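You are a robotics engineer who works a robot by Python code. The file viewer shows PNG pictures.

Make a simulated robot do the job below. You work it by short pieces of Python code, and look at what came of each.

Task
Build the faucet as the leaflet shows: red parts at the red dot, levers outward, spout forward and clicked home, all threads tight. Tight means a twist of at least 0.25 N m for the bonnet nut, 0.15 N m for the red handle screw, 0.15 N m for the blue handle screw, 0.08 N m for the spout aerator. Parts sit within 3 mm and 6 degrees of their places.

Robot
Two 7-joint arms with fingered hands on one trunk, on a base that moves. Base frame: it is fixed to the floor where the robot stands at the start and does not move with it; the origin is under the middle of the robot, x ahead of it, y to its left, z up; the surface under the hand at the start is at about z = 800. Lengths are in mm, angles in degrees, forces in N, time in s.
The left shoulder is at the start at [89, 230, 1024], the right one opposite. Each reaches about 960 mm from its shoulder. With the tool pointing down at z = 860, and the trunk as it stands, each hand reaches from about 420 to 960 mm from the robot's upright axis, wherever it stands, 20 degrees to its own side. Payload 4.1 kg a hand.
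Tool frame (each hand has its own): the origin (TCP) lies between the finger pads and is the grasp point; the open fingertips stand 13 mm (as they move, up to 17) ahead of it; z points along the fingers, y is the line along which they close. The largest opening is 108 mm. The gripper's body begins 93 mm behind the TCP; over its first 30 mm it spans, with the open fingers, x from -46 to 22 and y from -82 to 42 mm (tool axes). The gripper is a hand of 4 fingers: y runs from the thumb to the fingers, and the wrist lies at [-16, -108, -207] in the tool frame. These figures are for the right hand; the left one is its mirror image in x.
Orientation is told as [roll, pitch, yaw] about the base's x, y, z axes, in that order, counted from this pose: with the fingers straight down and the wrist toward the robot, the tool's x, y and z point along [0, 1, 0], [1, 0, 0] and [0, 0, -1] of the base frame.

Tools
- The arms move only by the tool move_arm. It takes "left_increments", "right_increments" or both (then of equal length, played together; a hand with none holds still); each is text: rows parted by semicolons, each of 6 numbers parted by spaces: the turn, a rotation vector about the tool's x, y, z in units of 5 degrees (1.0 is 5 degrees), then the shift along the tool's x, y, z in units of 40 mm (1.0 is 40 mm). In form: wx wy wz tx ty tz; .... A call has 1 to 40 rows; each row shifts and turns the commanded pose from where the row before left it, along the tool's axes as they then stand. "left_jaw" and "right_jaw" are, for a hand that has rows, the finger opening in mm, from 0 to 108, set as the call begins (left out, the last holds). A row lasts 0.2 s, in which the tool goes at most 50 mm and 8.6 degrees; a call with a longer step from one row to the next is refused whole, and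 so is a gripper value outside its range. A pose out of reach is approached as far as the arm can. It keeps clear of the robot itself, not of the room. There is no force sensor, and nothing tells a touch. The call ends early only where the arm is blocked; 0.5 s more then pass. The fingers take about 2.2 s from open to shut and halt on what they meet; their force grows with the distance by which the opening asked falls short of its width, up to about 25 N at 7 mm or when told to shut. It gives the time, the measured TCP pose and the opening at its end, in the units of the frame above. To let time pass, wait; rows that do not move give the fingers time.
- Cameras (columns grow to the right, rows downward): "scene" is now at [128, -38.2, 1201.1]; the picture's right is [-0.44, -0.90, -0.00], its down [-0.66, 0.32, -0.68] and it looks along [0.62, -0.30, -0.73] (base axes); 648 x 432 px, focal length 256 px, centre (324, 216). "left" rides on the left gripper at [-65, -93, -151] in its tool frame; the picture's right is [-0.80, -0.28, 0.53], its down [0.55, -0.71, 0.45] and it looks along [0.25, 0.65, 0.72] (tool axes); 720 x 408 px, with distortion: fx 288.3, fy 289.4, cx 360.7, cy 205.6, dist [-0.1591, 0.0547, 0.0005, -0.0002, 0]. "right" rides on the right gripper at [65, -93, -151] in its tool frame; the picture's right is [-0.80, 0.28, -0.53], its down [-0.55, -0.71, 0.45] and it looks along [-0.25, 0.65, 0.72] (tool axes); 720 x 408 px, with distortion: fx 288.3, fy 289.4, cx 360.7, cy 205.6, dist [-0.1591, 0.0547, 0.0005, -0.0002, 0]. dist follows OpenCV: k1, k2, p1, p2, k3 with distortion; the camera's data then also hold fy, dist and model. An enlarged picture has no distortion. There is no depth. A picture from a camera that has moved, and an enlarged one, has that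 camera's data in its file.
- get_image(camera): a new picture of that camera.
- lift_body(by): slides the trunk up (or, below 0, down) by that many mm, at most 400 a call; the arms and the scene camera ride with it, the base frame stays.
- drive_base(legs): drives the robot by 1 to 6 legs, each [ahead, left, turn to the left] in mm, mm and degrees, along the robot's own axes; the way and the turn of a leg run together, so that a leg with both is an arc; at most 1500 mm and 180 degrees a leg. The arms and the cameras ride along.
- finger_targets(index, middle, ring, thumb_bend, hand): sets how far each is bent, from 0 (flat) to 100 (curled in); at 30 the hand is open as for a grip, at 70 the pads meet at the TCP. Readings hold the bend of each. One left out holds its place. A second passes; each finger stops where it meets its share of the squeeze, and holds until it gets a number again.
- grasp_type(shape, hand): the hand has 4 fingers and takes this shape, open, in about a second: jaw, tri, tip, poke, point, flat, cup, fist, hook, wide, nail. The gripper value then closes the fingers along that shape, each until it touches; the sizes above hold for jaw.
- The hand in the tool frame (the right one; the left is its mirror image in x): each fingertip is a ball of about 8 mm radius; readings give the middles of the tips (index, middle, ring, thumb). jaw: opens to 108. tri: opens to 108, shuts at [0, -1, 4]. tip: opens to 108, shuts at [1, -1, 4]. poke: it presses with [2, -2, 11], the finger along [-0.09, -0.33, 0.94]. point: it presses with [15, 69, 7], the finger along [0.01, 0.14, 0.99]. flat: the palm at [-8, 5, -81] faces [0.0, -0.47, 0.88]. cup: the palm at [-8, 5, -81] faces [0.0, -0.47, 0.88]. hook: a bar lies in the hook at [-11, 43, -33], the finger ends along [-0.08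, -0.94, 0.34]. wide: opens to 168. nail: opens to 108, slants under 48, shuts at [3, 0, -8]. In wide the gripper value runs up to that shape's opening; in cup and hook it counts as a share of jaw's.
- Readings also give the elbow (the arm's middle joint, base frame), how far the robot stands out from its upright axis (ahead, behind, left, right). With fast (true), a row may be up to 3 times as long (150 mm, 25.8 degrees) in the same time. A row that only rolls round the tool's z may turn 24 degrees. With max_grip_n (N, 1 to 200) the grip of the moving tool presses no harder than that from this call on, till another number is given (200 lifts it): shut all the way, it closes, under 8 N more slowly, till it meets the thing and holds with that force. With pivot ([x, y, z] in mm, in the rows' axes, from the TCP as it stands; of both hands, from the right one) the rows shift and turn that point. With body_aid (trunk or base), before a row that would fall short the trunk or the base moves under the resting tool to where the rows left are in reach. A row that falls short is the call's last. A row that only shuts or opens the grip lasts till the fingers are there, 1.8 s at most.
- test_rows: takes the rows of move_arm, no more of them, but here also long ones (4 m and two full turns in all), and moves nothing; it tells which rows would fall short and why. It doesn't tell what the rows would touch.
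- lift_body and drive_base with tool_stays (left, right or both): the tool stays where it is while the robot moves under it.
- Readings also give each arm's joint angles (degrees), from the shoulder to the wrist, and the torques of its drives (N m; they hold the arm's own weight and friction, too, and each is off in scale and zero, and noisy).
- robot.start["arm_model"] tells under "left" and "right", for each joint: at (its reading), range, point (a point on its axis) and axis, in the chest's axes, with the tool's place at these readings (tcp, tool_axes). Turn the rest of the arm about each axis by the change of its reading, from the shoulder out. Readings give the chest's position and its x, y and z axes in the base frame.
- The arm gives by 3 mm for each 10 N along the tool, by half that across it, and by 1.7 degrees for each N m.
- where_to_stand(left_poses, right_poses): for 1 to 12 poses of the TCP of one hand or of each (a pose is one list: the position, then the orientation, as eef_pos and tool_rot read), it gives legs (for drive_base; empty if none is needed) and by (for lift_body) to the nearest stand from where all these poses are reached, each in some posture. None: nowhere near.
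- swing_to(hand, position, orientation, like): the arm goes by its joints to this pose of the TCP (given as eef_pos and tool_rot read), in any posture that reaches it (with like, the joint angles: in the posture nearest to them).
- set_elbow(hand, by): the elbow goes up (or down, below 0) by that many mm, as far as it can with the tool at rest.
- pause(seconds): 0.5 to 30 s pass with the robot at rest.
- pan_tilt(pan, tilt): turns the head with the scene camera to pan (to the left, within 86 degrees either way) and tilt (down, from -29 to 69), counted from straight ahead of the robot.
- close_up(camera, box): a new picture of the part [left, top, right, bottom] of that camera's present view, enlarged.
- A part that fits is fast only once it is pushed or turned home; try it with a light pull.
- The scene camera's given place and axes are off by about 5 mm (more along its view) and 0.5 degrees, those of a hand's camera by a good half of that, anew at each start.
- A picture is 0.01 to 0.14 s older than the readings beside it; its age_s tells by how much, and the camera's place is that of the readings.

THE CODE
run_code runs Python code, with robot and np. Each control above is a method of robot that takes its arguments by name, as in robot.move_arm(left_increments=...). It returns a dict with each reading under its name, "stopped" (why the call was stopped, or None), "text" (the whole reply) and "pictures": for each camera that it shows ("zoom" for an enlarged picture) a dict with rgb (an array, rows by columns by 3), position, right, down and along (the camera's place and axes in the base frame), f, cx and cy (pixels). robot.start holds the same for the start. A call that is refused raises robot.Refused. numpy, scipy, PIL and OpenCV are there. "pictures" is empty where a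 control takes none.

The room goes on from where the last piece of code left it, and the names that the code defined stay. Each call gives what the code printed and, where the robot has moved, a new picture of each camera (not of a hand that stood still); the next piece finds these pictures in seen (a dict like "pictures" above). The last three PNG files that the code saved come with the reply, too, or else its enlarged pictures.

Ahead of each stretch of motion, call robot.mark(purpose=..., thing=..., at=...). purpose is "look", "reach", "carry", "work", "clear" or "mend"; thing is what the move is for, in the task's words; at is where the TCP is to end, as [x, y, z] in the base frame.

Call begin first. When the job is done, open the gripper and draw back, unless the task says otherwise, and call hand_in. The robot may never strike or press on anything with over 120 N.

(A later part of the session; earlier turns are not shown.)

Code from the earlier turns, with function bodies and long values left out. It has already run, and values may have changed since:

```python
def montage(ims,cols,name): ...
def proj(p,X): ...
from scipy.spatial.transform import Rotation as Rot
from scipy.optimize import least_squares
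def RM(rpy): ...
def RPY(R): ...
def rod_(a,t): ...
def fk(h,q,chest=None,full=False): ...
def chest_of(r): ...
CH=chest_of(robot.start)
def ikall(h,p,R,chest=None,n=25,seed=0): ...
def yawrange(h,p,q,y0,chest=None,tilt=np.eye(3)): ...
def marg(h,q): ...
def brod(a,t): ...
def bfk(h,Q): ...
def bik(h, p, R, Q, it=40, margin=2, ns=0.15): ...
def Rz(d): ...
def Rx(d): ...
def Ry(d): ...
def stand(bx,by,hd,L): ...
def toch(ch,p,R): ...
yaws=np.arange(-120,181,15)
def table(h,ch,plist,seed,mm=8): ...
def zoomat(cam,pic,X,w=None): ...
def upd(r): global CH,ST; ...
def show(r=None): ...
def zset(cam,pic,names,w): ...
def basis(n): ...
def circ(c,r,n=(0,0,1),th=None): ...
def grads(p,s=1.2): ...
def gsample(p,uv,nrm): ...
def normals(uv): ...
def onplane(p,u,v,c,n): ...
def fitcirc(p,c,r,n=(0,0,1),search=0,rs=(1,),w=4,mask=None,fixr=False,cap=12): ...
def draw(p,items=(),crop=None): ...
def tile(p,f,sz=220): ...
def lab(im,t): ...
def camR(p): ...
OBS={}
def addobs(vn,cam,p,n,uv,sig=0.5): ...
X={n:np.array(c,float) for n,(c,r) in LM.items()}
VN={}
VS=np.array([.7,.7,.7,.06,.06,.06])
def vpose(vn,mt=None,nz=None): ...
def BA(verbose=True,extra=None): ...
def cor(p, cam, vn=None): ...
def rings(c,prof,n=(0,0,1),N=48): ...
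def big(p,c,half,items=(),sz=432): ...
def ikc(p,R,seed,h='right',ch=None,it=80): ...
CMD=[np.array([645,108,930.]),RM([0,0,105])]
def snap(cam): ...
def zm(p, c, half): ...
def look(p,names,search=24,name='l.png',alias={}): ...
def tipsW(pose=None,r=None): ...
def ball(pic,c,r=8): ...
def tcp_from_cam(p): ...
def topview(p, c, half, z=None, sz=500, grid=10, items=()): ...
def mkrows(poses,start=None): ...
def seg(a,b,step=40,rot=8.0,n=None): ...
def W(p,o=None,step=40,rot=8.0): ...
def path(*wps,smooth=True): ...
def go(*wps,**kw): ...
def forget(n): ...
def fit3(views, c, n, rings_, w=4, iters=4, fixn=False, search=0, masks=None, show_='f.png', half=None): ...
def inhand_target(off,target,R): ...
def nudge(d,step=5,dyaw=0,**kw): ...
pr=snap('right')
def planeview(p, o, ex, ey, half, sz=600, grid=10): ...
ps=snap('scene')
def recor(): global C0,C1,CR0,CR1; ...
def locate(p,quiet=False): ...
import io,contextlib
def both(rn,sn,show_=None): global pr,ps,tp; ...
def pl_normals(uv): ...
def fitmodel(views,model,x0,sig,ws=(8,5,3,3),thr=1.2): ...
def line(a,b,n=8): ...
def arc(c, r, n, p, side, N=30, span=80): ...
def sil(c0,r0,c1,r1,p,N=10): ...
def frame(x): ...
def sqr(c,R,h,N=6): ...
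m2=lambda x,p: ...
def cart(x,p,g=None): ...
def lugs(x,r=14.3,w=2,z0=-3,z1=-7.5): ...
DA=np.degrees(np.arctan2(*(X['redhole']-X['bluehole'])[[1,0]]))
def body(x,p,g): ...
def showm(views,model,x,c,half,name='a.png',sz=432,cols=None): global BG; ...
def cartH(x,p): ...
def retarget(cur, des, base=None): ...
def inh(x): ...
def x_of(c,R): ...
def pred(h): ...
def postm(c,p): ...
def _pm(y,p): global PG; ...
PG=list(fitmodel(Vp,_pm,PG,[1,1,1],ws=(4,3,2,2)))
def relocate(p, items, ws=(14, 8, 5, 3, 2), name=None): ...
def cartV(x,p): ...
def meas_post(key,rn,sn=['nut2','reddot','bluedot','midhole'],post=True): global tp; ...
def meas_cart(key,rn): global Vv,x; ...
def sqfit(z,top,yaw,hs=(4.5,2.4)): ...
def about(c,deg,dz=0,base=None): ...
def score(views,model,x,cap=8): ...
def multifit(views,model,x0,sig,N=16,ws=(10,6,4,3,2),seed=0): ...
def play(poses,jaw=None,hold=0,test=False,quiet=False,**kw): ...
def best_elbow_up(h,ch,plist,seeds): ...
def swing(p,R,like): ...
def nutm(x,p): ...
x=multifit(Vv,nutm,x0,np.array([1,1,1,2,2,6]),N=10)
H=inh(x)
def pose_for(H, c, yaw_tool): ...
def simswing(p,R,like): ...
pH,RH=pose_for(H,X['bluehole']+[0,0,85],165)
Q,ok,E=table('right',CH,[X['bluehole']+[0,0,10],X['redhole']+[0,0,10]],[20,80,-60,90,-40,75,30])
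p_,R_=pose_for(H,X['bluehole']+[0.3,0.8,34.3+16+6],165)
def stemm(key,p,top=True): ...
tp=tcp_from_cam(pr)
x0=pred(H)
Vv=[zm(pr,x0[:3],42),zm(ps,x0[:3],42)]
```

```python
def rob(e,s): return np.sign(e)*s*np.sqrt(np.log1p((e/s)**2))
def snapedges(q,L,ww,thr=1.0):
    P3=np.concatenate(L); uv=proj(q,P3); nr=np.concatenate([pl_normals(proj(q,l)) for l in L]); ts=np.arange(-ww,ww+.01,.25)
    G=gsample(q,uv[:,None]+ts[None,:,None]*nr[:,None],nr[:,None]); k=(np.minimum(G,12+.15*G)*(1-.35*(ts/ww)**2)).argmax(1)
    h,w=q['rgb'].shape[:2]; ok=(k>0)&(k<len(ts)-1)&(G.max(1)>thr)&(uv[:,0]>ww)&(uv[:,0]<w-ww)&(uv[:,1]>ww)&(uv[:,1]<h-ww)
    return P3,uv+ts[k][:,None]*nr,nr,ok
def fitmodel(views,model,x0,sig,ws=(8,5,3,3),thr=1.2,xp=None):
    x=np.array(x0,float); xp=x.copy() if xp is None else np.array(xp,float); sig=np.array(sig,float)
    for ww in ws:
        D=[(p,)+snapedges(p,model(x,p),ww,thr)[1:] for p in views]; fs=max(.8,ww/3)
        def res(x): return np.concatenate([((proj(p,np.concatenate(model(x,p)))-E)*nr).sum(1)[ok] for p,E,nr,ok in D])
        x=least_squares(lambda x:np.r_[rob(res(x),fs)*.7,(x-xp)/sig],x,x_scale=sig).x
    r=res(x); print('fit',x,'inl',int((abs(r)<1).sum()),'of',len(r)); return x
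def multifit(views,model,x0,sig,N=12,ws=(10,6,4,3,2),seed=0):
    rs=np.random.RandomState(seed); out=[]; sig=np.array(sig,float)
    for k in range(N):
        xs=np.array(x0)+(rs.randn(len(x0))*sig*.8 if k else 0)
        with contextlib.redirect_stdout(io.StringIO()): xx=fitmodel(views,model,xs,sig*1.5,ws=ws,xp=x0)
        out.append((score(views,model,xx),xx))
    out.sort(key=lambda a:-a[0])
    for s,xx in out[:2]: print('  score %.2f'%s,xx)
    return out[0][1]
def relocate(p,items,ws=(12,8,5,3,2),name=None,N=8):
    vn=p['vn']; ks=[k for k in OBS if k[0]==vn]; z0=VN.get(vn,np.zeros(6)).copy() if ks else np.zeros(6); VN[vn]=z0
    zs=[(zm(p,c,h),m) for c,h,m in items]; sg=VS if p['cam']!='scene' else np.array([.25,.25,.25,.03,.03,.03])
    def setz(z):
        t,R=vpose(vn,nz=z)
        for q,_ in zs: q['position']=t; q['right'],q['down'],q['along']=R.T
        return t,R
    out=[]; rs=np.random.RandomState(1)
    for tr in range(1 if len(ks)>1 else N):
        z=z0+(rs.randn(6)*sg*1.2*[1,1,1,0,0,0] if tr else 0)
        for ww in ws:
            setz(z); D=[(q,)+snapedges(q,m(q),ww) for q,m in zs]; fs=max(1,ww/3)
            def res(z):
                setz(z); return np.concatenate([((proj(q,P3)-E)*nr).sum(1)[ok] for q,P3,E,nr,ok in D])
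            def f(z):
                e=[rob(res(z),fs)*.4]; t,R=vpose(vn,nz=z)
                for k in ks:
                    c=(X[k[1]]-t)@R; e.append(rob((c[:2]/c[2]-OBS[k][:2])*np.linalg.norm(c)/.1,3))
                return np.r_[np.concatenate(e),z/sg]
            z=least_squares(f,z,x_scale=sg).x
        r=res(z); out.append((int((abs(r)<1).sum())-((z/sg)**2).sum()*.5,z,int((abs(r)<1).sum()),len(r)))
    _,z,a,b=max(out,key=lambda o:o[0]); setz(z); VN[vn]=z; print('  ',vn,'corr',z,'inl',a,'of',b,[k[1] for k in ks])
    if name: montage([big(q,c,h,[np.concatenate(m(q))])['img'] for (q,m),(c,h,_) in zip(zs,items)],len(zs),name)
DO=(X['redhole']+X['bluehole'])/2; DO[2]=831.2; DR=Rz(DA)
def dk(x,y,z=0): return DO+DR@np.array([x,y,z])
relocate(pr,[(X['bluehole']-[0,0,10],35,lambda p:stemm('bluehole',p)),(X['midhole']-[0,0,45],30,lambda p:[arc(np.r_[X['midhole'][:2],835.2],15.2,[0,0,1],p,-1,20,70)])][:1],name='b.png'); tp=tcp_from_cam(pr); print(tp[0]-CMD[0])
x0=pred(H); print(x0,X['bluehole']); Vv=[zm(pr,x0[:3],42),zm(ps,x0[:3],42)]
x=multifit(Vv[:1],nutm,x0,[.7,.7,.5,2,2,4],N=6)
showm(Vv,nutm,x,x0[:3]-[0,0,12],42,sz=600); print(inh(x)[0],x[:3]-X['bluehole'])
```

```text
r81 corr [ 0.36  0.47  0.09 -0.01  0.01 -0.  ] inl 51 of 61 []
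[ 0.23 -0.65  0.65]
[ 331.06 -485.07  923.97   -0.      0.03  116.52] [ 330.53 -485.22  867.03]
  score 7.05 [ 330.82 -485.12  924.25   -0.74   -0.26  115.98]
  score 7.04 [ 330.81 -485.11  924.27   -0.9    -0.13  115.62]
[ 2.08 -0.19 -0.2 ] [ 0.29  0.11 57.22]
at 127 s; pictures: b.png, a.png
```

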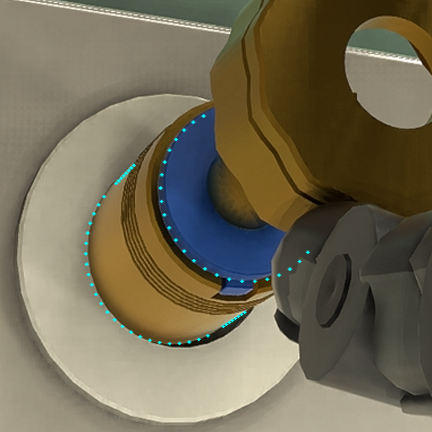

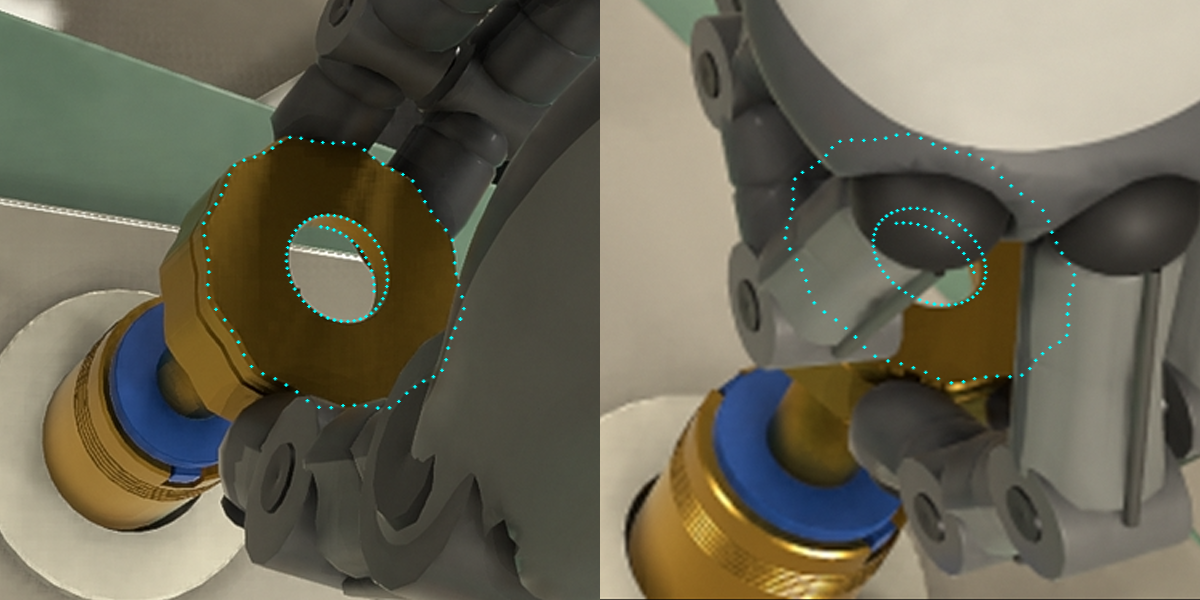

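```python
H=inh(x)
go(W(CMD[0]+[-0.3,-0.1,-16],step=8),W(CMD[0]+[-0.3,-0.1,-39],step=4.7))
def meas_nut(key,rn=(),fit=True,model=None):
    global tp,x,Vv
    with contextlib.redirect_stdout(io.StringIO()): both(list(rn),['nut1','bell1','reddot','bluedot','midhole'])
    c=X[key]; n=np.array([0,0,1.])
    relocate(pr,[(c-[0,0,20],35,model or (lambda p:sil(c-[0,0,19],PG[0],c-[0,0,30],PG[0],p,8)+[arc(c-[0,0,31.8],15.22,n,p,1,24,75)]))]); tp=tcp_from_cam(pr); print('tcp-cmd',tp[0]-CMD[0])
    x0=pred(H); Vv=[zm(pr,x0[:3]-[0,0,12],42),zm(ps,x0[:3]-[0,0,12],42)]
    m=lambda x,p:nutm(x,p)[2:]+[arc(frame(x)[0],7.47,frame(x)[1][:,2],p,1,20,90)]
    x=multifit(Vv[:1],m,x0,[.7,.7,.5,2,2,5],N=6) if fit else x0
    showm(Vv,m,x,x0[:3]-[0,0,12],42,sz=600); print('in hand',inh(x)[0],'nut top vs post top',x[:3]-c,'yaw',x[5])
meas_nut('bluehole')
```

```text
t 130.3 pos [330.5, -482.1, 884.3] rot [5.8, 0.0, 165.0] open 31.3 stop None
  q [44.6, 78.1, -90.5, 88.1, -76.5, 75.9, 29.2] elbow [235.4, -587.0, 1324.8] chest [6.1, -2.9, 1371.4]
  tips [[10.6, 22.3, 3.7], [-9.4, 21.6, 3.5], [-28.3, -4.8, -70.7], [-2.1, -26.4, 3.2]] bend [59.0, 60.0, 100.0, 56.0] tq [11.11, 13.73, 6.24, -1.36, 1.06, 0.9, -0.03]
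  cmd [ 330.65 -482.54  884.19] [  5.78  -0.04 165.  ] dev [-0.15  0.44  0.11]
   r83 corr [-0.94 -0.05  0.24  0.03  0.    0.  ] inl 27 of 31 []
tcp-cmd [-0.24 -0.03  0.85]
  score 6.58 [ 329.98 -484.46  885.09   -0.49    1.21  116.86]
  score 6.55 [ 329.93 -484.72  885.07   -1.25   -1.15  115.28]
in hand [ 1.94 -0.07  0.15] nut top vs post top [-0.56  0.76 18.06] yaw 116.86339371682864
at 130 s; pictures: scene, right, a.png
```

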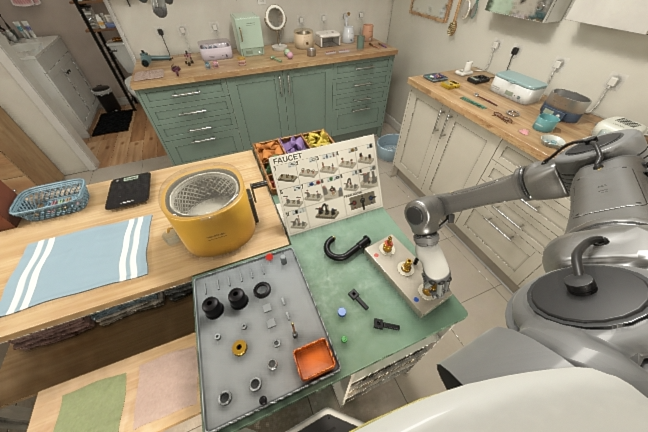

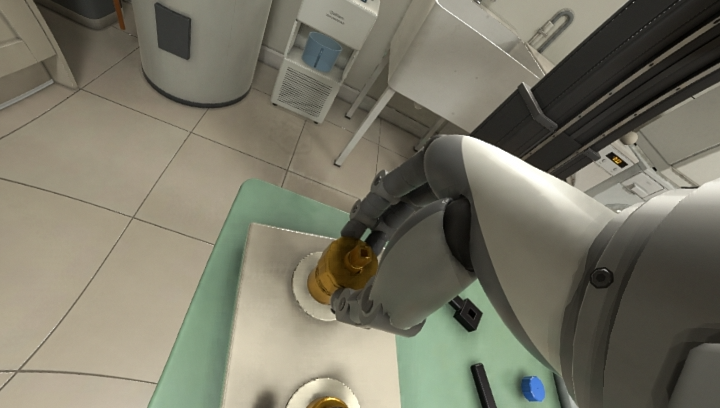

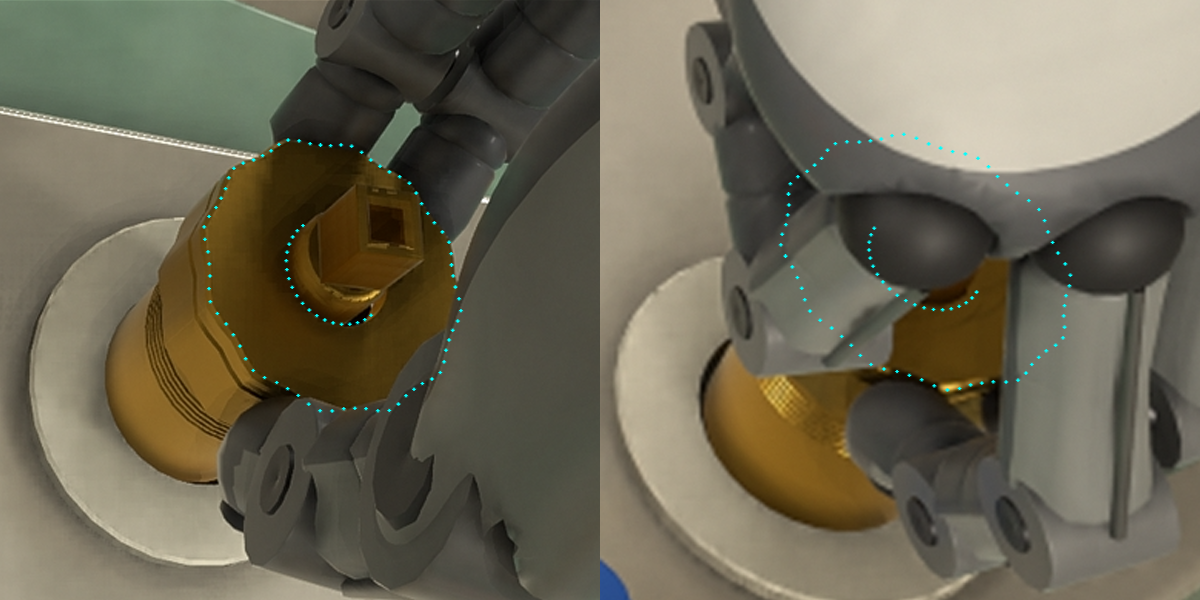

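```python
robot.mark(purpose='work',thing='bonnet nut',at=[330,-485,875])
nudge([0.4,-0.6,-8.5],step=2.2)
meas_nut('bluehole')
```

```text
t 131.6 pos [330.3, -483.9, 877.8] rot [5.8, -0.1, 164.9] open 31.9 stop None
  q [44.1, 77.2, -90.5, 86.8, -76.5, 75.6, 28.8] elbow [237.5, -586.4, 1320.5] chest [5.8, -2.5, 1371.4]
  tips [[10.6, 22.3, 3.7], [-9.4, 21.6, 3.5], [-28.3, -4.8, -70.7], [-1.6, -24.6, 3.1]] bend [59.0, 60.0, 100.0, 57.0] tq [10.75, 12.58, 6.38, -1.75, 0.74, -0.08, -0.11]
  cmd [ 331.05 -483.14  875.69] [  5.78  -0.04 165.  ] dev [-0.75 -0.76  2.11]
   r85 corr [-0.72 -0.57  0.04  0.02 -0.01  0.01] inl 26 of 34 []
tcp-cmd [-0.44  0.72  1.15]
  score 6.39 [ 329.77 -484.56  877.47    0.55    0.56  116.3 ]
  score 6.36 [ 329.76 -484.55  877.47    0.46    0.51  116.4 ]
in hand [ 2.34  0.25 -0.4 ] nut top vs post top [-0.77  0.66 10.45] yaw 116.30172633035221
at 132 s; pictures: scene, right, a.png
```

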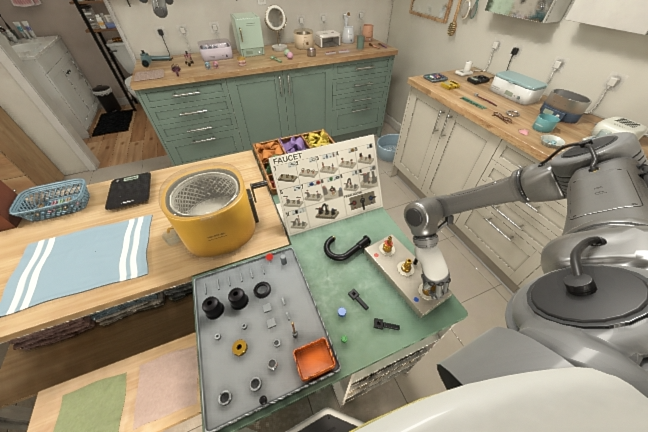

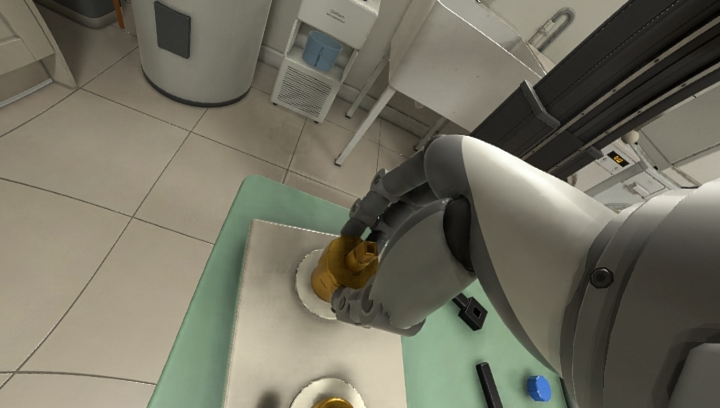

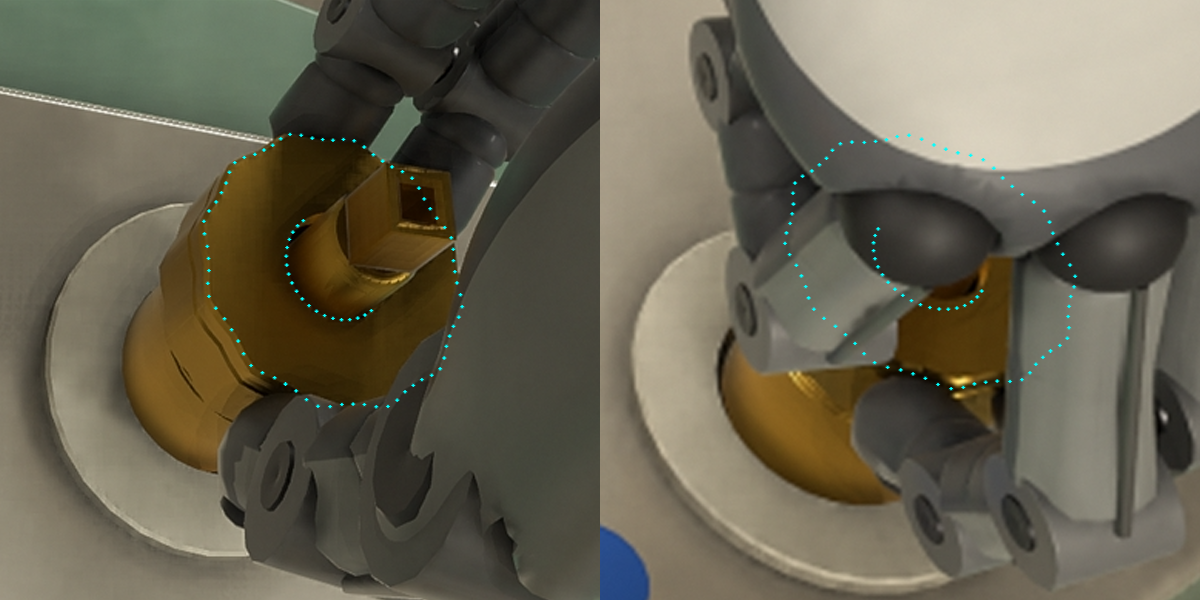

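```python
def turn(c,deg,dz=0,step=8.4):
    n=int(np.ceil(abs(deg)/step)); return [about(c,deg*k/n,dz*k/n) for k in range(1,n+1)]
cc=CMD[0]+CMD[1]@H[0]
play(turn(cc,-115,-0.9))
meas_nut('bluehole',['bluedot'])
```

```text
t 134.9 pos [333.1, -486.0, 876.4] rot [6.3, -0.3, 50.2] open 32.3 stop None
  q [2.4, 91.2, -66.7, 100.1, -6.0, 22.1, 56.3] elbow [87.1, -624.1, 1352.8] chest [4.1, -1.7, 1371.2]
  tips [[10.6, 22.3, 3.7], [-9.3, 20.3, 4.1], [-28.3, -4.8, -70.7], [-1.5, -25.6, 2.0]] bend [60.0, 60.0, 100.0, 56.0] tq [2.24, 16.9, 4.42, -1.14, 0.19, 0.2, -0.08]
  cmd [ 332.39 -486.34  874.79] [ 5.78 -0.04 50.  ] dev [0.71 0.34 1.61]
   r87 corr [ 0.13  0.01  0.03  0.    0.   -0.  ] inl 19 of 30 ['bluedot']
tcp-cmd [ 0.26 -0.36  1.2 ]
  score 6.95 [ 331.04 -484.84  877.05   -0.05   -1.21    4.6 ]
  score 6.93 [ 331.07 -484.84  876.99   -0.12   -1.24    4.47]
in hand [ 2.53  0.4  -0.79] nut top vs post top [ 0.5   0.39 10.02] yaw 4.599938998344545
at 135 s; pictures: scene, right, a.png
```

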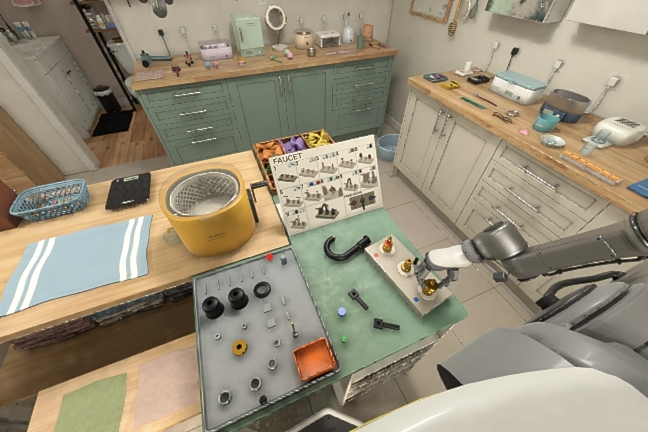

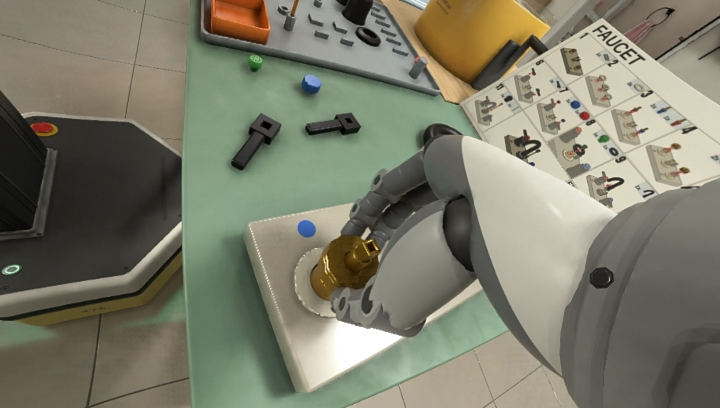

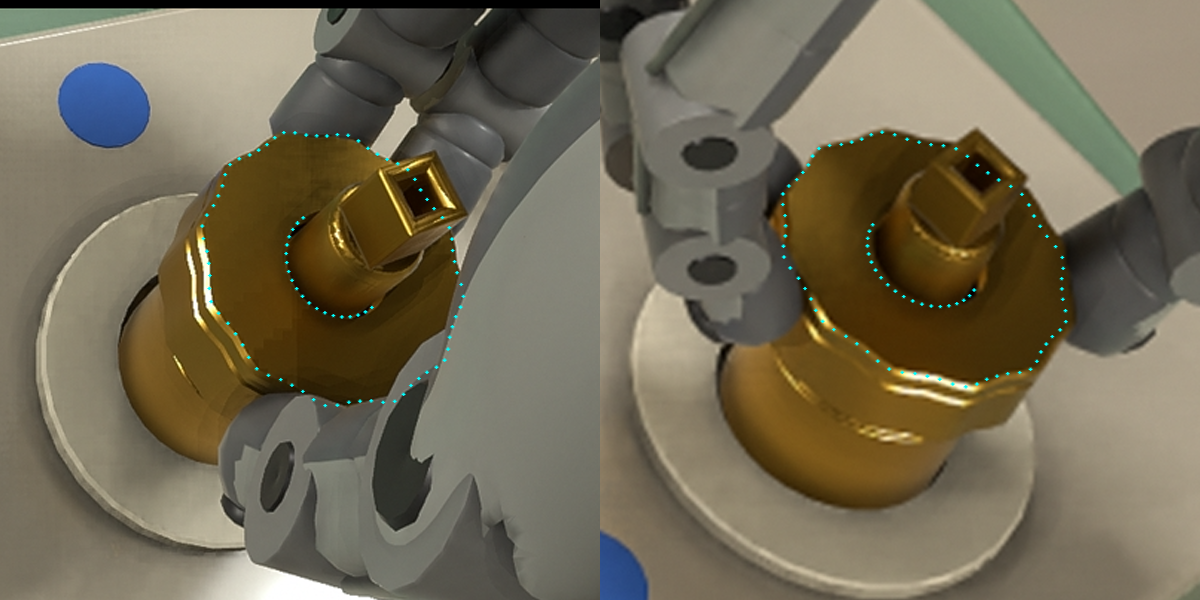

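```python
m=lambda x,p:nutm(x,p)[2:]+[arc(frame(x)[0],7.47,frame(x)[1][:,2],p,1,20,90)]
x=multifit(Vv,m,x,[.7,.7,.7,2,2,5],N=4)
for key in ('bluehole','redhole'):
    q=np.array(ST['right_joint angles'])
    for y in range(50,290,20):
        q,ok,mg,E=ikc(X[key]+[0,0,10],RM([0,0,y]),q,it=30); print(key,y,q.round(0),ok,round(mg),E.round(0))
```

```text
score 7.09 [ 330.46 -485.11  878.19   -0.04   -0.08    5.24]
  score 7.04 [ 330.48 -485.13  878.15    0.04    0.04    6.26]
bluehole 50 [ -6.  91. -58. 105.  -2.  14.  47.] True 39 [  71. -623. 1351.]
bluehole 70 [ 10.  91. -74.  97. -16.  30.  48.] True 47 [ 108. -621. 1352.]
bluehole 90 [ 17.  88. -75.  89. -32.  44.  47.] True 55 [ 131. -618. 1338.]
bluehole 110 [ 22.  85. -75.  84. -45.  57.  43.] True 58 [ 152. -613. 1323.]
bluehole 130 [ 27.  82. -75.  82. -57.  67.  36.] True 48 [ 175. -606. 1313.]
bluehole 150 [ 33.  79. -78.  83. -67.  74.  28.] True 41 [ 199. -598. 1309.]
bluehole 170 [ 38.  78. -83.  85. -78.  78.  19.] True 37 [ 221. -591. 1311.]
bluehole 190 [ 43.  77. -87.  90. -88.  80.  12.] True 35 [ 239. -584. 1317.]
bluehole 210 [ 47.  76. -92.  96. -99.  81.   4.] True 34 [ 252. -579. 1323.]
bluehole 230 [  50.   76.  -95.  103. -112.   82.   -3.] True 33 [ 259. -577. 1328.]
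bluehole 250 [  50.   76.  -98.  110. -125.   82.  -11.] True 33 [ 257. -578. 1333.]
bluehole 270 [  49.   78.  -98.  116. -139.   81.  -20.] True 25 [ 244. -585. 1336.]
redhole 50 [ 33.  77. -82.  79. -23.  25.  80.] True 65 [ 206. -594. 1298.]
redhole 70 [ 35.  73. -79.  69. -30.  44.  70.] True 67 [ 227. -582. 1280.]
redhole 90 [ 38.  68. -78.  59. -38.  61.  59.] True 54 [ 255. -564. 1264.]
redhole 110 [ 43.  63. -80.  50. -45.  75.  45.] True 40 [ 286. -542. 1255.]
redhole 130 [ 48.  59. -84.  45. -52.  84.  31.] True 31 [ 316. -519. 1255.]
redhole 150 [ 53.  56. -90.  43. -59.  88.  18.] True 27 [ 340. -502. 1261.]
redhole 170 [ 56.  55. -94.  46. -67.  90.   6.] True 25 [ 355. -491. 1271.]
redhole 190 [ 59.  55. -97.  52. -77.  89.  -4.] True 26 [ 364. -486. 1285.]
redhole 210 [ 62.  56. -99.  60. -87.  86. -13.] True 29 [ 368. -487. 1298.]
redhole 230 [  63.   58. -101.   69.  -98.   83.  -21.] True 32 [ 366. -493. 1311.]
redhole 250 [  64.   60. -102.   78. -110.   79.  -28.] True 36 [ 360. -503. 1323.]
redhole 270 [  64.   63. -102.   87. -122.   75.  -37.] True 40 [ 347. -517. 1332.]
at 135 s; pictures: none, as the robot has not moved
```

```python
def roll(p,y0,y1,dz=0,step=23.5):
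    n=int(np.ceil(abs(y1-y0)/step)); return [(np.array(p,float)+[0,0,dz*k/n],RM([0,0,y0+(y1-y0)*k/n])) for k in range(1,n+1)]
pc=np.array([330.5,-484.9,875.0])
P_=[tuple(CMD)]+seg(tuple(CMD),(pc,RM([0,0,54])),rot=8.3)+roll(pc,54,260)
play(P_,test=True)
play(P_,jaw=50)
```

```text
every row is in reach
right fingertips at the last pose, as now bent (base frame): [[336.0, -508.0, 871.0], [318.0, -503.0, 871.0], [304.0, -475.0, 946.0], [333.0, -460.0, 872.0]]
t 138.6 pos [330.6, -484.1, 874.5] rot [0.1, 0.2, -99.8] open 50.5 stop None
  q [50.1, 76.5, -99.0, 113.1, -132.4, 81.0, -14.0] elbow [252.5, -578.4, 1337.4] chest [4.5, -2.5, 1375.7]
  tips [[9.2, 32.1, 4.1], [-9.4, 32.8, 4.0], [-26.9, -7.8, -60.5], [-4.4, -33.0, 2.8]] bend [52.0, 51.0, 95.0, 50.0] tq [10.57, 10.26, 4.74, 0.1, 0.53, 0.81, 0.01]
  cmd [ 330.5 -484.9  875. ] [   0.    0. -100.] dev [ 0.1  0.8 -0.5]
at 139 s; pictures: scene, right
```

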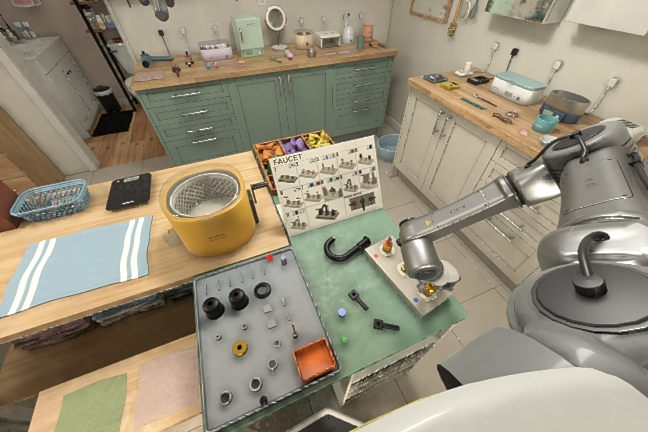

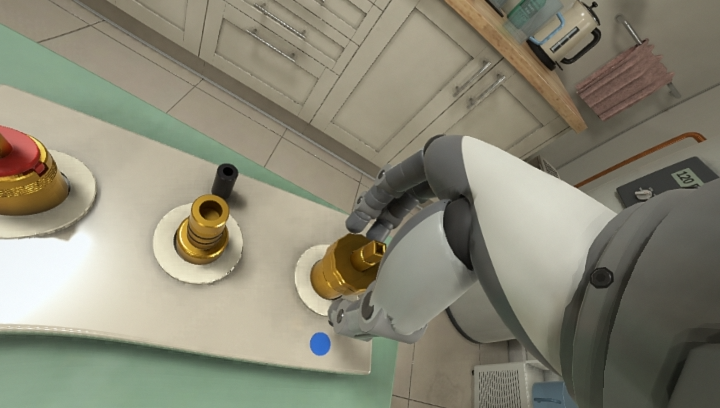

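```python
def nutz(key,yaw0=None,z0=None,rn=('bluedot',)):
    global x,Vv,tp
    with contextlib.redirect_stdout(io.StringIO()): both(list(rn),['nut1','bell1','reddot','bluedot','midhole'])
    c=X[key]; n=np.array([0,0,1.])
    relocate(pr,[(c-[0,0,20],35,lambda p:sil(c-[0,0,21],PG[0],c-[0,0,30],PG[0],p,8)+[arc(c-[0,0,31.8],15.22,n,p,1,24,75)])]); tp=tcp_from_cam(pr); print('tcp-cmd',tp[0]-CMD[0])
    x0=np.r_[c[:2],z0,0,0,0]; Vv=[zm(pr,x0[:3]-[0,0,8],38),zm(ps,x0[:3]-[0,0,8],38)]
    m=lambda x,p:nutm(x,p)[2:]+[arc(frame(x)[0],7.47,frame(x)[1][:,2],p,1,20,90)]
    x=multifit(Vv,m,x0,[.15,.15,1,.2,.2,12],N=10)
    showm(Vv,m,x,x0[:3]-[0,0,8],36,sz=600); print('nut top z',x[2].round(2),'lobe phase',(x[5]%30).round(1))
play([tuple(CMD)]+roll(pc,260,50,-1.2),jaw=0,max_grip_n=12)
nutz('bluehole',z0=877)
```

```text
t 141.9 pos [329.6, -484.4, 874.7] rot [0.1, 0.2, 50.3] open 29.6 stop None
  q [-6.2, 90.7, -58.2, 104.6, -3.2, 14.2, 48.2] elbow [69.1, -623.7, 1350.8] chest [2.6, -3.9, 1372.6]
  tips [[10.2, 22.0, 5.7], [-8.6, 22.1, 3.7], [-27.5, -4.1, -71.9], [-1.7, -25.3, 3.3]] bend [59.0, 60.0, 100.0, 57.0] tq [3.2, 16.97, 5.32, 1.13, 0.09, 1.36, 0.14]
  cmd [ 330.5 -484.9  873.8] [ 0.  0. 50.] dev [-0.9  0.5  0.9]
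   r89 corr [ 0.16 -0.64  0.04 -0.02  0.01 -0.  ] inl 27 of 30 ['bluedot']
tcp-cmd [-0.75 -0.72  0.78]
  score 6.70 [ 330.54 -485.29  877.06   -0.02   -0.04    6.98]
  score 6.70 [ 330.55 -485.29  877.05   -0.02   -0.04    7.02]
nut top z 877.06 lobe phase 7.0
at 142 s; pictures: scene, right, a.png
```

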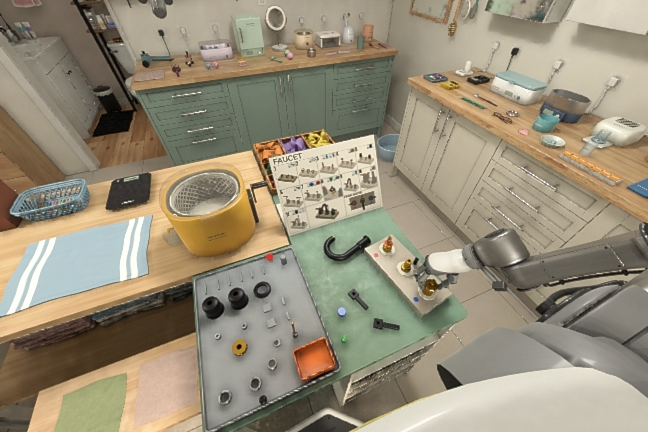

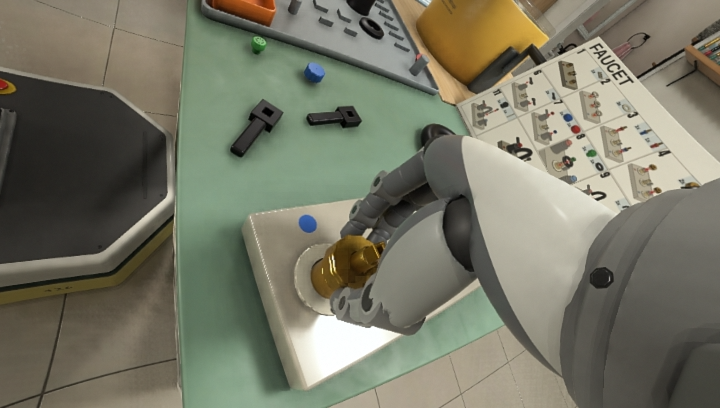

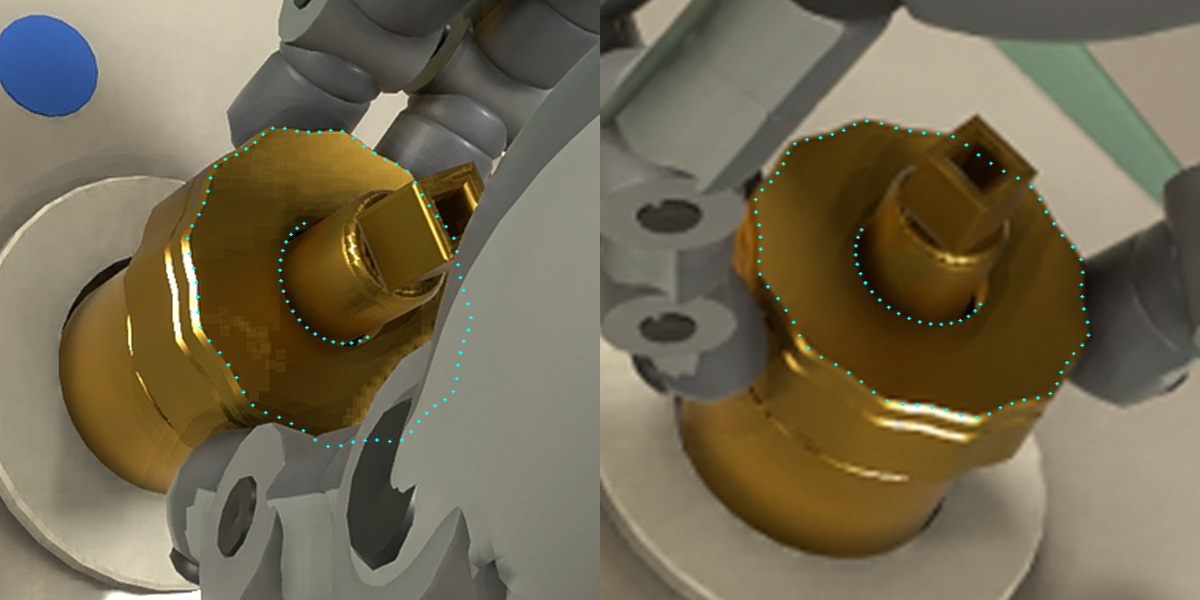

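```python
def stroke(pc,y0=260,y1=50,pitch=2.0,grip=12,op=50,quiet=True):
    ycur=RPY(CMD[1])[2]%360
    play([tuple(CMD)]+roll(pc,ycur,y0),jaw=op,quiet=True)
    return play([tuple(CMD)]+roll(pc,y0,y1,-pitch*(y0-y1)/360),jaw=0,max_grip_n=grip)
pc=np.array([330.8,-484.7,874.2]); stroke(pc); nutz('bluehole',z0=876)
```

```text
t 148.8 pos [331.0, -484.5, 873.2] rot [0.5, 0.1, 49.9] open 31.3 stop None
  q [-6.4, 90.7, -58.1, 104.6, -2.8, 14.4, 48.2] elbow [68.6, -621.6, 1349.5] chest [3.6, -2.0, 1370.8]
  tips [[9.8, 22.2, 4.9], [-9.0, 22.3, 4.1], [-27.4, -4.1, -71.9], [-1.4, -26.6, 2.3]] bend [59.0, 59.0, 100.0, 57.0] tq [4.9, 17.17, 6.6, 0.06, 0.22, 0.6, 0.07]
  cmd [ 330.8  -484.7   873.03] [ 0.  0. 50.] dev [0.2  0.2  0.17]
   r91 corr [ 0.22 -0.49 -0.29 -0.02  0.01 -0.  ] inl 19 of 28 ['bluedot']
tcp-cmd [-1.55 -0.62  0.66]
  score 6.63 [ 330.55 -485.33  876.17   -0.1    -0.06    8.8 ]
  score 6.63 [ 330.56 -485.33  876.16   -0.1    -0.05    9.01]
nut top z 876.17 lobe phase 8.8
at 149 s; pictures: scene, a.png
```

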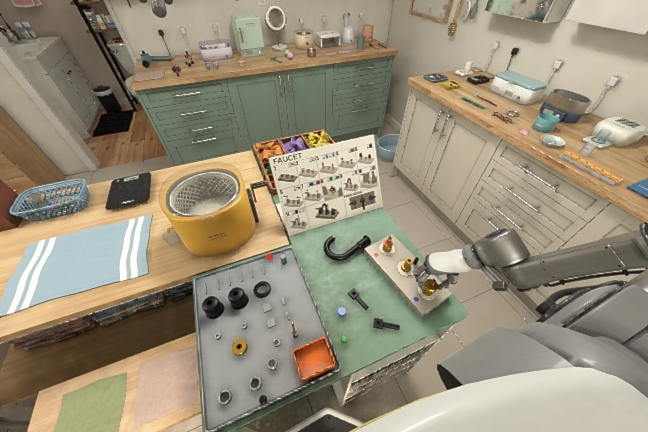

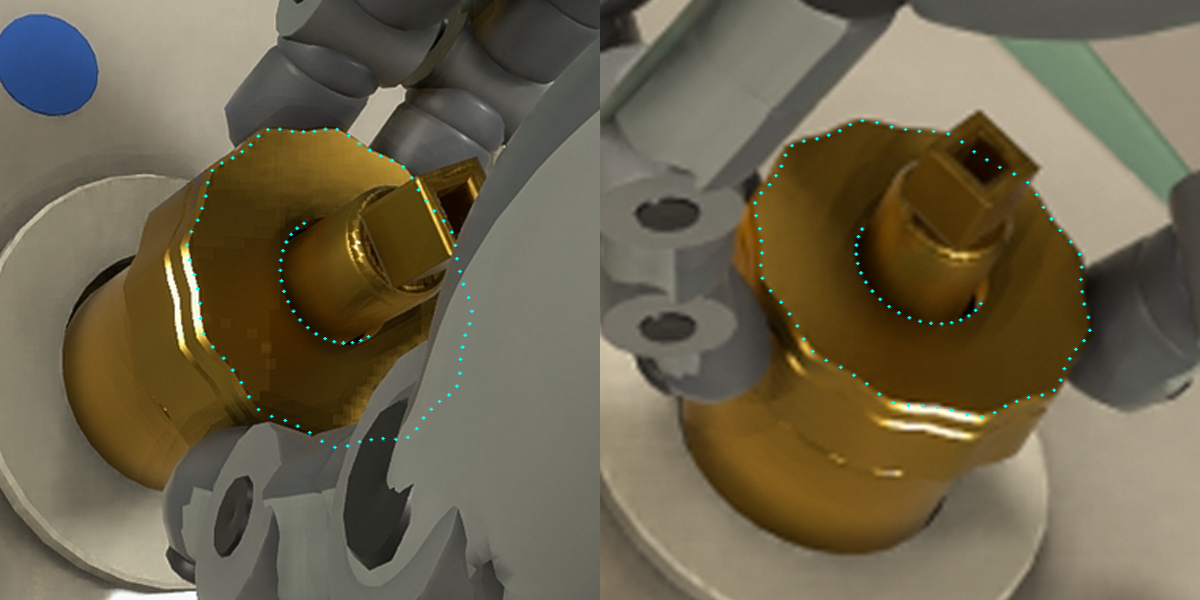

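```python
pc=np.array([331.0,-484.7,873.2]); stroke(pc,pitch=1.8); nutz('bluehole',z0=875)
```

```text
t 155.6 pos [331.6, -484.6, 872.5] rot [0.4, -0.1, 50.0] open 31.3 stop None
  q [-7.2, 89.4, -56.8, 103.2, -5.4, 15.0, 49.9] elbow [66.6, -620.5, 1343.3] chest [3.3, -3.6, 1377.0]
  tips [[9.6, 20.8, 4.4], [-8.1, 23.0, 3.9], [-28.1, -3.4, -71.4], [-1.8, -26.5, 3.3]] bend [60.0, 59.0, 100.0, 57.0] tq [4.51, 17.18, 6.64, -0.04, 0.31, 0.54, 0.06]
  cmd [ 331.   -484.7   872.15] [ 0.  0. 50.] dev [0.6  0.1  0.35]
   r93 corr [-0.56  0.31 -0.37  0.   -0.02 -0.  ] inl 21 of 33 ['bluedot']
tcp-cmd [-0.91  0.11  0.47]
  score 6.64 [ 330.51 -485.21  875.45    0.01   -0.     10.37]
  score 6.61 [ 330.51 -485.19  875.51   -0.02    0.04   11.62]
nut top z 875.45 lobe phase 10.4
at 156 s; pictures: scene, a.png
```

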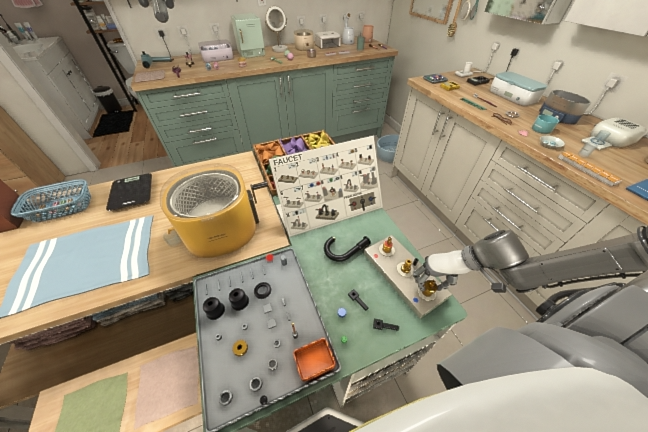

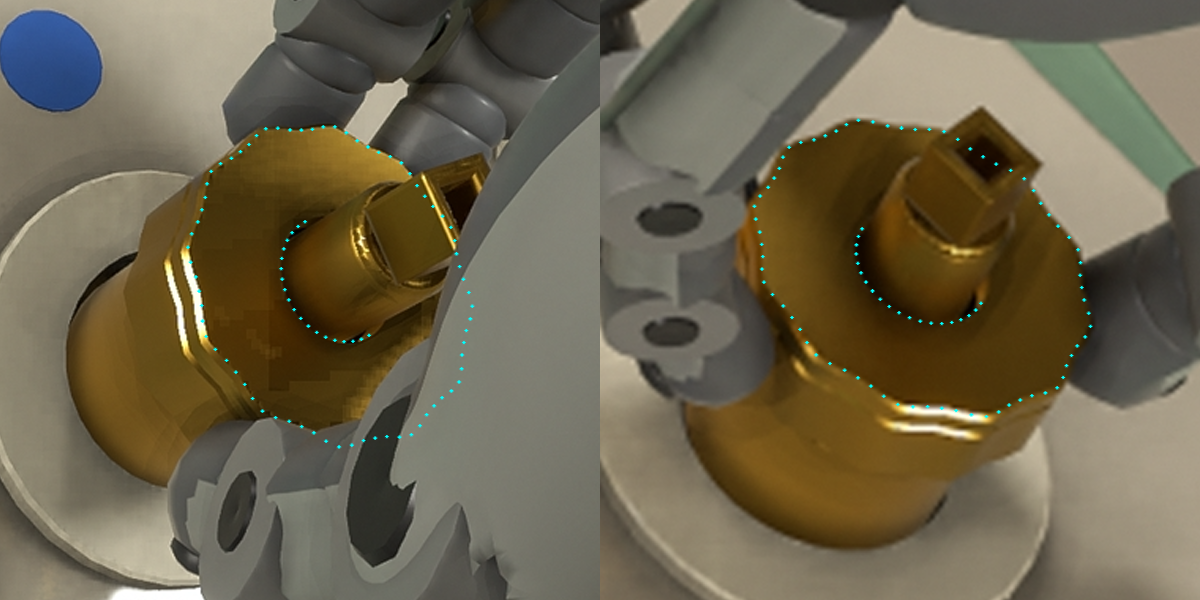

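```python
pc=np.array([331.0,-484.8,872.4]); stroke(pc,pitch=1.5,grip=14); nutz('bluehole',z0=874.6)
```

```text
t 162.6 pos [331.2, -486.9, 873.3] rot [0.3, 0.3, 49.9] open 31.6 stop None
  q [-7.5, 89.6, -56.1, 103.0, -7.7, 15.1, 52.4] elbow [68.1, -621.6, 1346.9] chest [3.8, -3.0, 1374.0]
  tips [[9.9, 23.6, 4.1], [-10.2, 21.2, 4.1], [-27.4, -4.1, -70.6], [-1.8, -25.0, 3.0]] bend [59.0, 60.0, 100.0, 57.0] tq [3.26, 16.42, 5.55, 0.93, 0.2, 0.98, 0.13]
  cmd [ 331.   -484.8   871.52] [ 0.  0. 50.] dev [ 0.2  -2.1   1.77]
   r95 corr [-0.32 -0.04 -0.33 -0.01 -0.01 -0.01] inl 17 of 28 ['bluedot']
tcp-cmd [ 0.23 -1.11  0.46]
  score 6.73 [ 330.48 -485.05  874.53   -0.06    0.02   17.06]
  score 6.70 [ 330.49 -485.06  874.57   -0.07    0.06   17.72]
nut top z 874.53 lobe phase 17.1
at 163 s; pictures: scene, a.png
```

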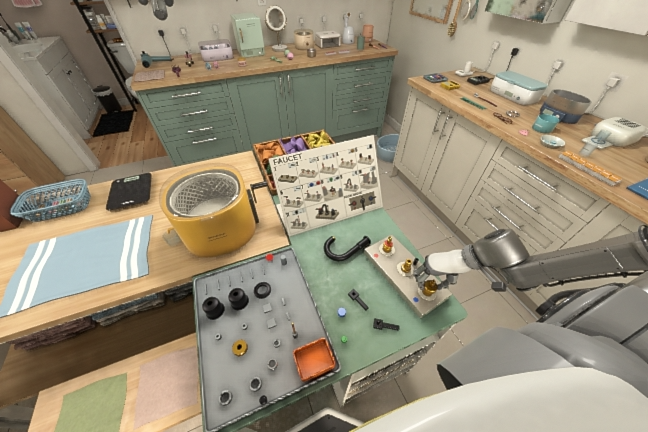

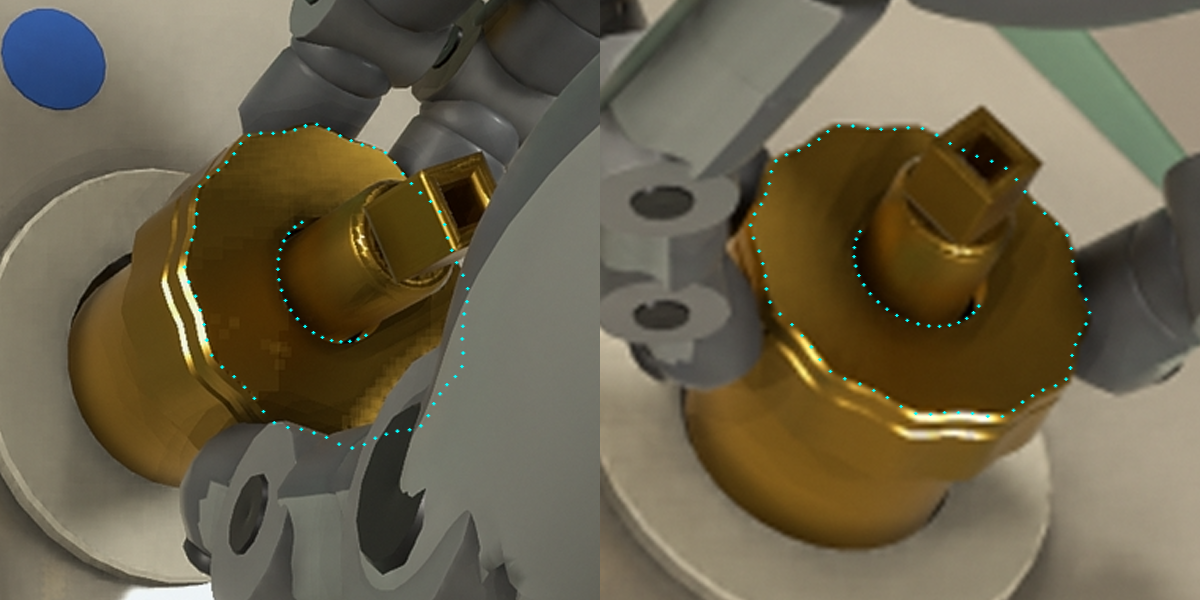

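```python
pc=np.array([331.0,-484.8,871.6])
play([tuple(CMD)]+roll(pc,50,170),jaw=50,quiet=True)
play([tuple(CMD)],jaw=0,max_grip_n=20)
play(roll(pc,170,125,-.2,step=12))
def phase_hand(key,z0):
    global tp,x
    with contextlib.redirect_stdout(io.StringIO()): both([],['nut1','bell1','reddot','bluedot','midhole'])
    c=X[key]; n=np.array([0,0,1.])
    relocate(pr,[(c-[0,0,20],35,lambda p:sil(c-[0,0,22],PG[0],c-[0,0,30],PG[0],p,8)+[arc(c-[0,0,31.8],15.22,n,p,1,24,75)])],N=4); tp=tcp_from_cam(pr)
    x0=np.r_[c[:2],z0,0,0,0]; Vv=[zm(pr,x0[:3],30)]
    m=lambda x,p:nutm(x,p)[2:]+[arc(frame(x)[0],7.47,frame(x)[1][:,2],p,1,20,90)]
    x=multifit(Vv,m,x0,[.4,.4,.5,.2,.2,12],N=10); showm(Vv+[zm(ps,x0[:3],38)],m,x,x0[:3]-[0,0,4],32,sz=500); print('phase',(x[5]%30).round(1),'scene corr',VN[ps['vn']])
phase_hand('bluehole',874.3)
```

```text
t 167.1 pos [331.1, -484.9, 871.7] rot [-0.3, -0.3, 170.3] open 31.5 stop None
  q [37.8, 77.2, -82.7, 85.2, -78.0, 77.5, 19.2] elbow [218.5, -590.1, 1308.4] chest [5.1, -2.7, 1375.0]
  tips [[9.5, 22.6, 3.9], [-9.5, 23.2, 3.1], [-27.0, -7.1, -65.0], [-0.7, -23.7, 3.1]] bend [59.0, 59.0, 98.0, 57.0] tq [10.59, 15.22, 6.25, -1.32, 1.03, 0.96, 0.03]
  cmd [ 331.  -484.8  871.6] [  0.   0. 170.] dev [ 0.1 -0.1  0.1]
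t 168.4 pos [331.2, -485.1, 871.7] rot [-0.1, -0.2, 125.3] open 30.4 stop None
  q [26.1, 82.1, -76.1, 82.5, -53.8, 63.8, 37.1] elbow [168.8, -604.8, 1315.2] chest [4.1, -4.1, 1373.5]
  tips [[9.5, 22.6, 3.9], [-10.0, 22.1, 5.3], [-26.8, -5.4, -70.7], [-1.7, -24.1, 2.3]] bend [59.0, 60.0, 100.0, 57.0] tq [8.21, 18.63, 6.78, -1.69, 1.29, 0.89, 0.04]
  cmd [ 331.  -484.8  871.4] [  0.   0. 125.] dev [ 0.2 -0.3  0.3]
   r97 corr [ 0.04  0.27 -0.07  0.    0.01 -0.  ] inl 28 of 32 []
  score 5.34 [ 330.48 -484.94  875.02    0.1    -0.13    4.2 ]
  score 5.27 [ 330.45 -484.82  874.89    0.07   -0.11    3.93]
phase 4.2 scene corr [-0.    0.01 -0.01  0.   -0.    0.  ]
at 168 s; pictures: scene, right, a.png
```

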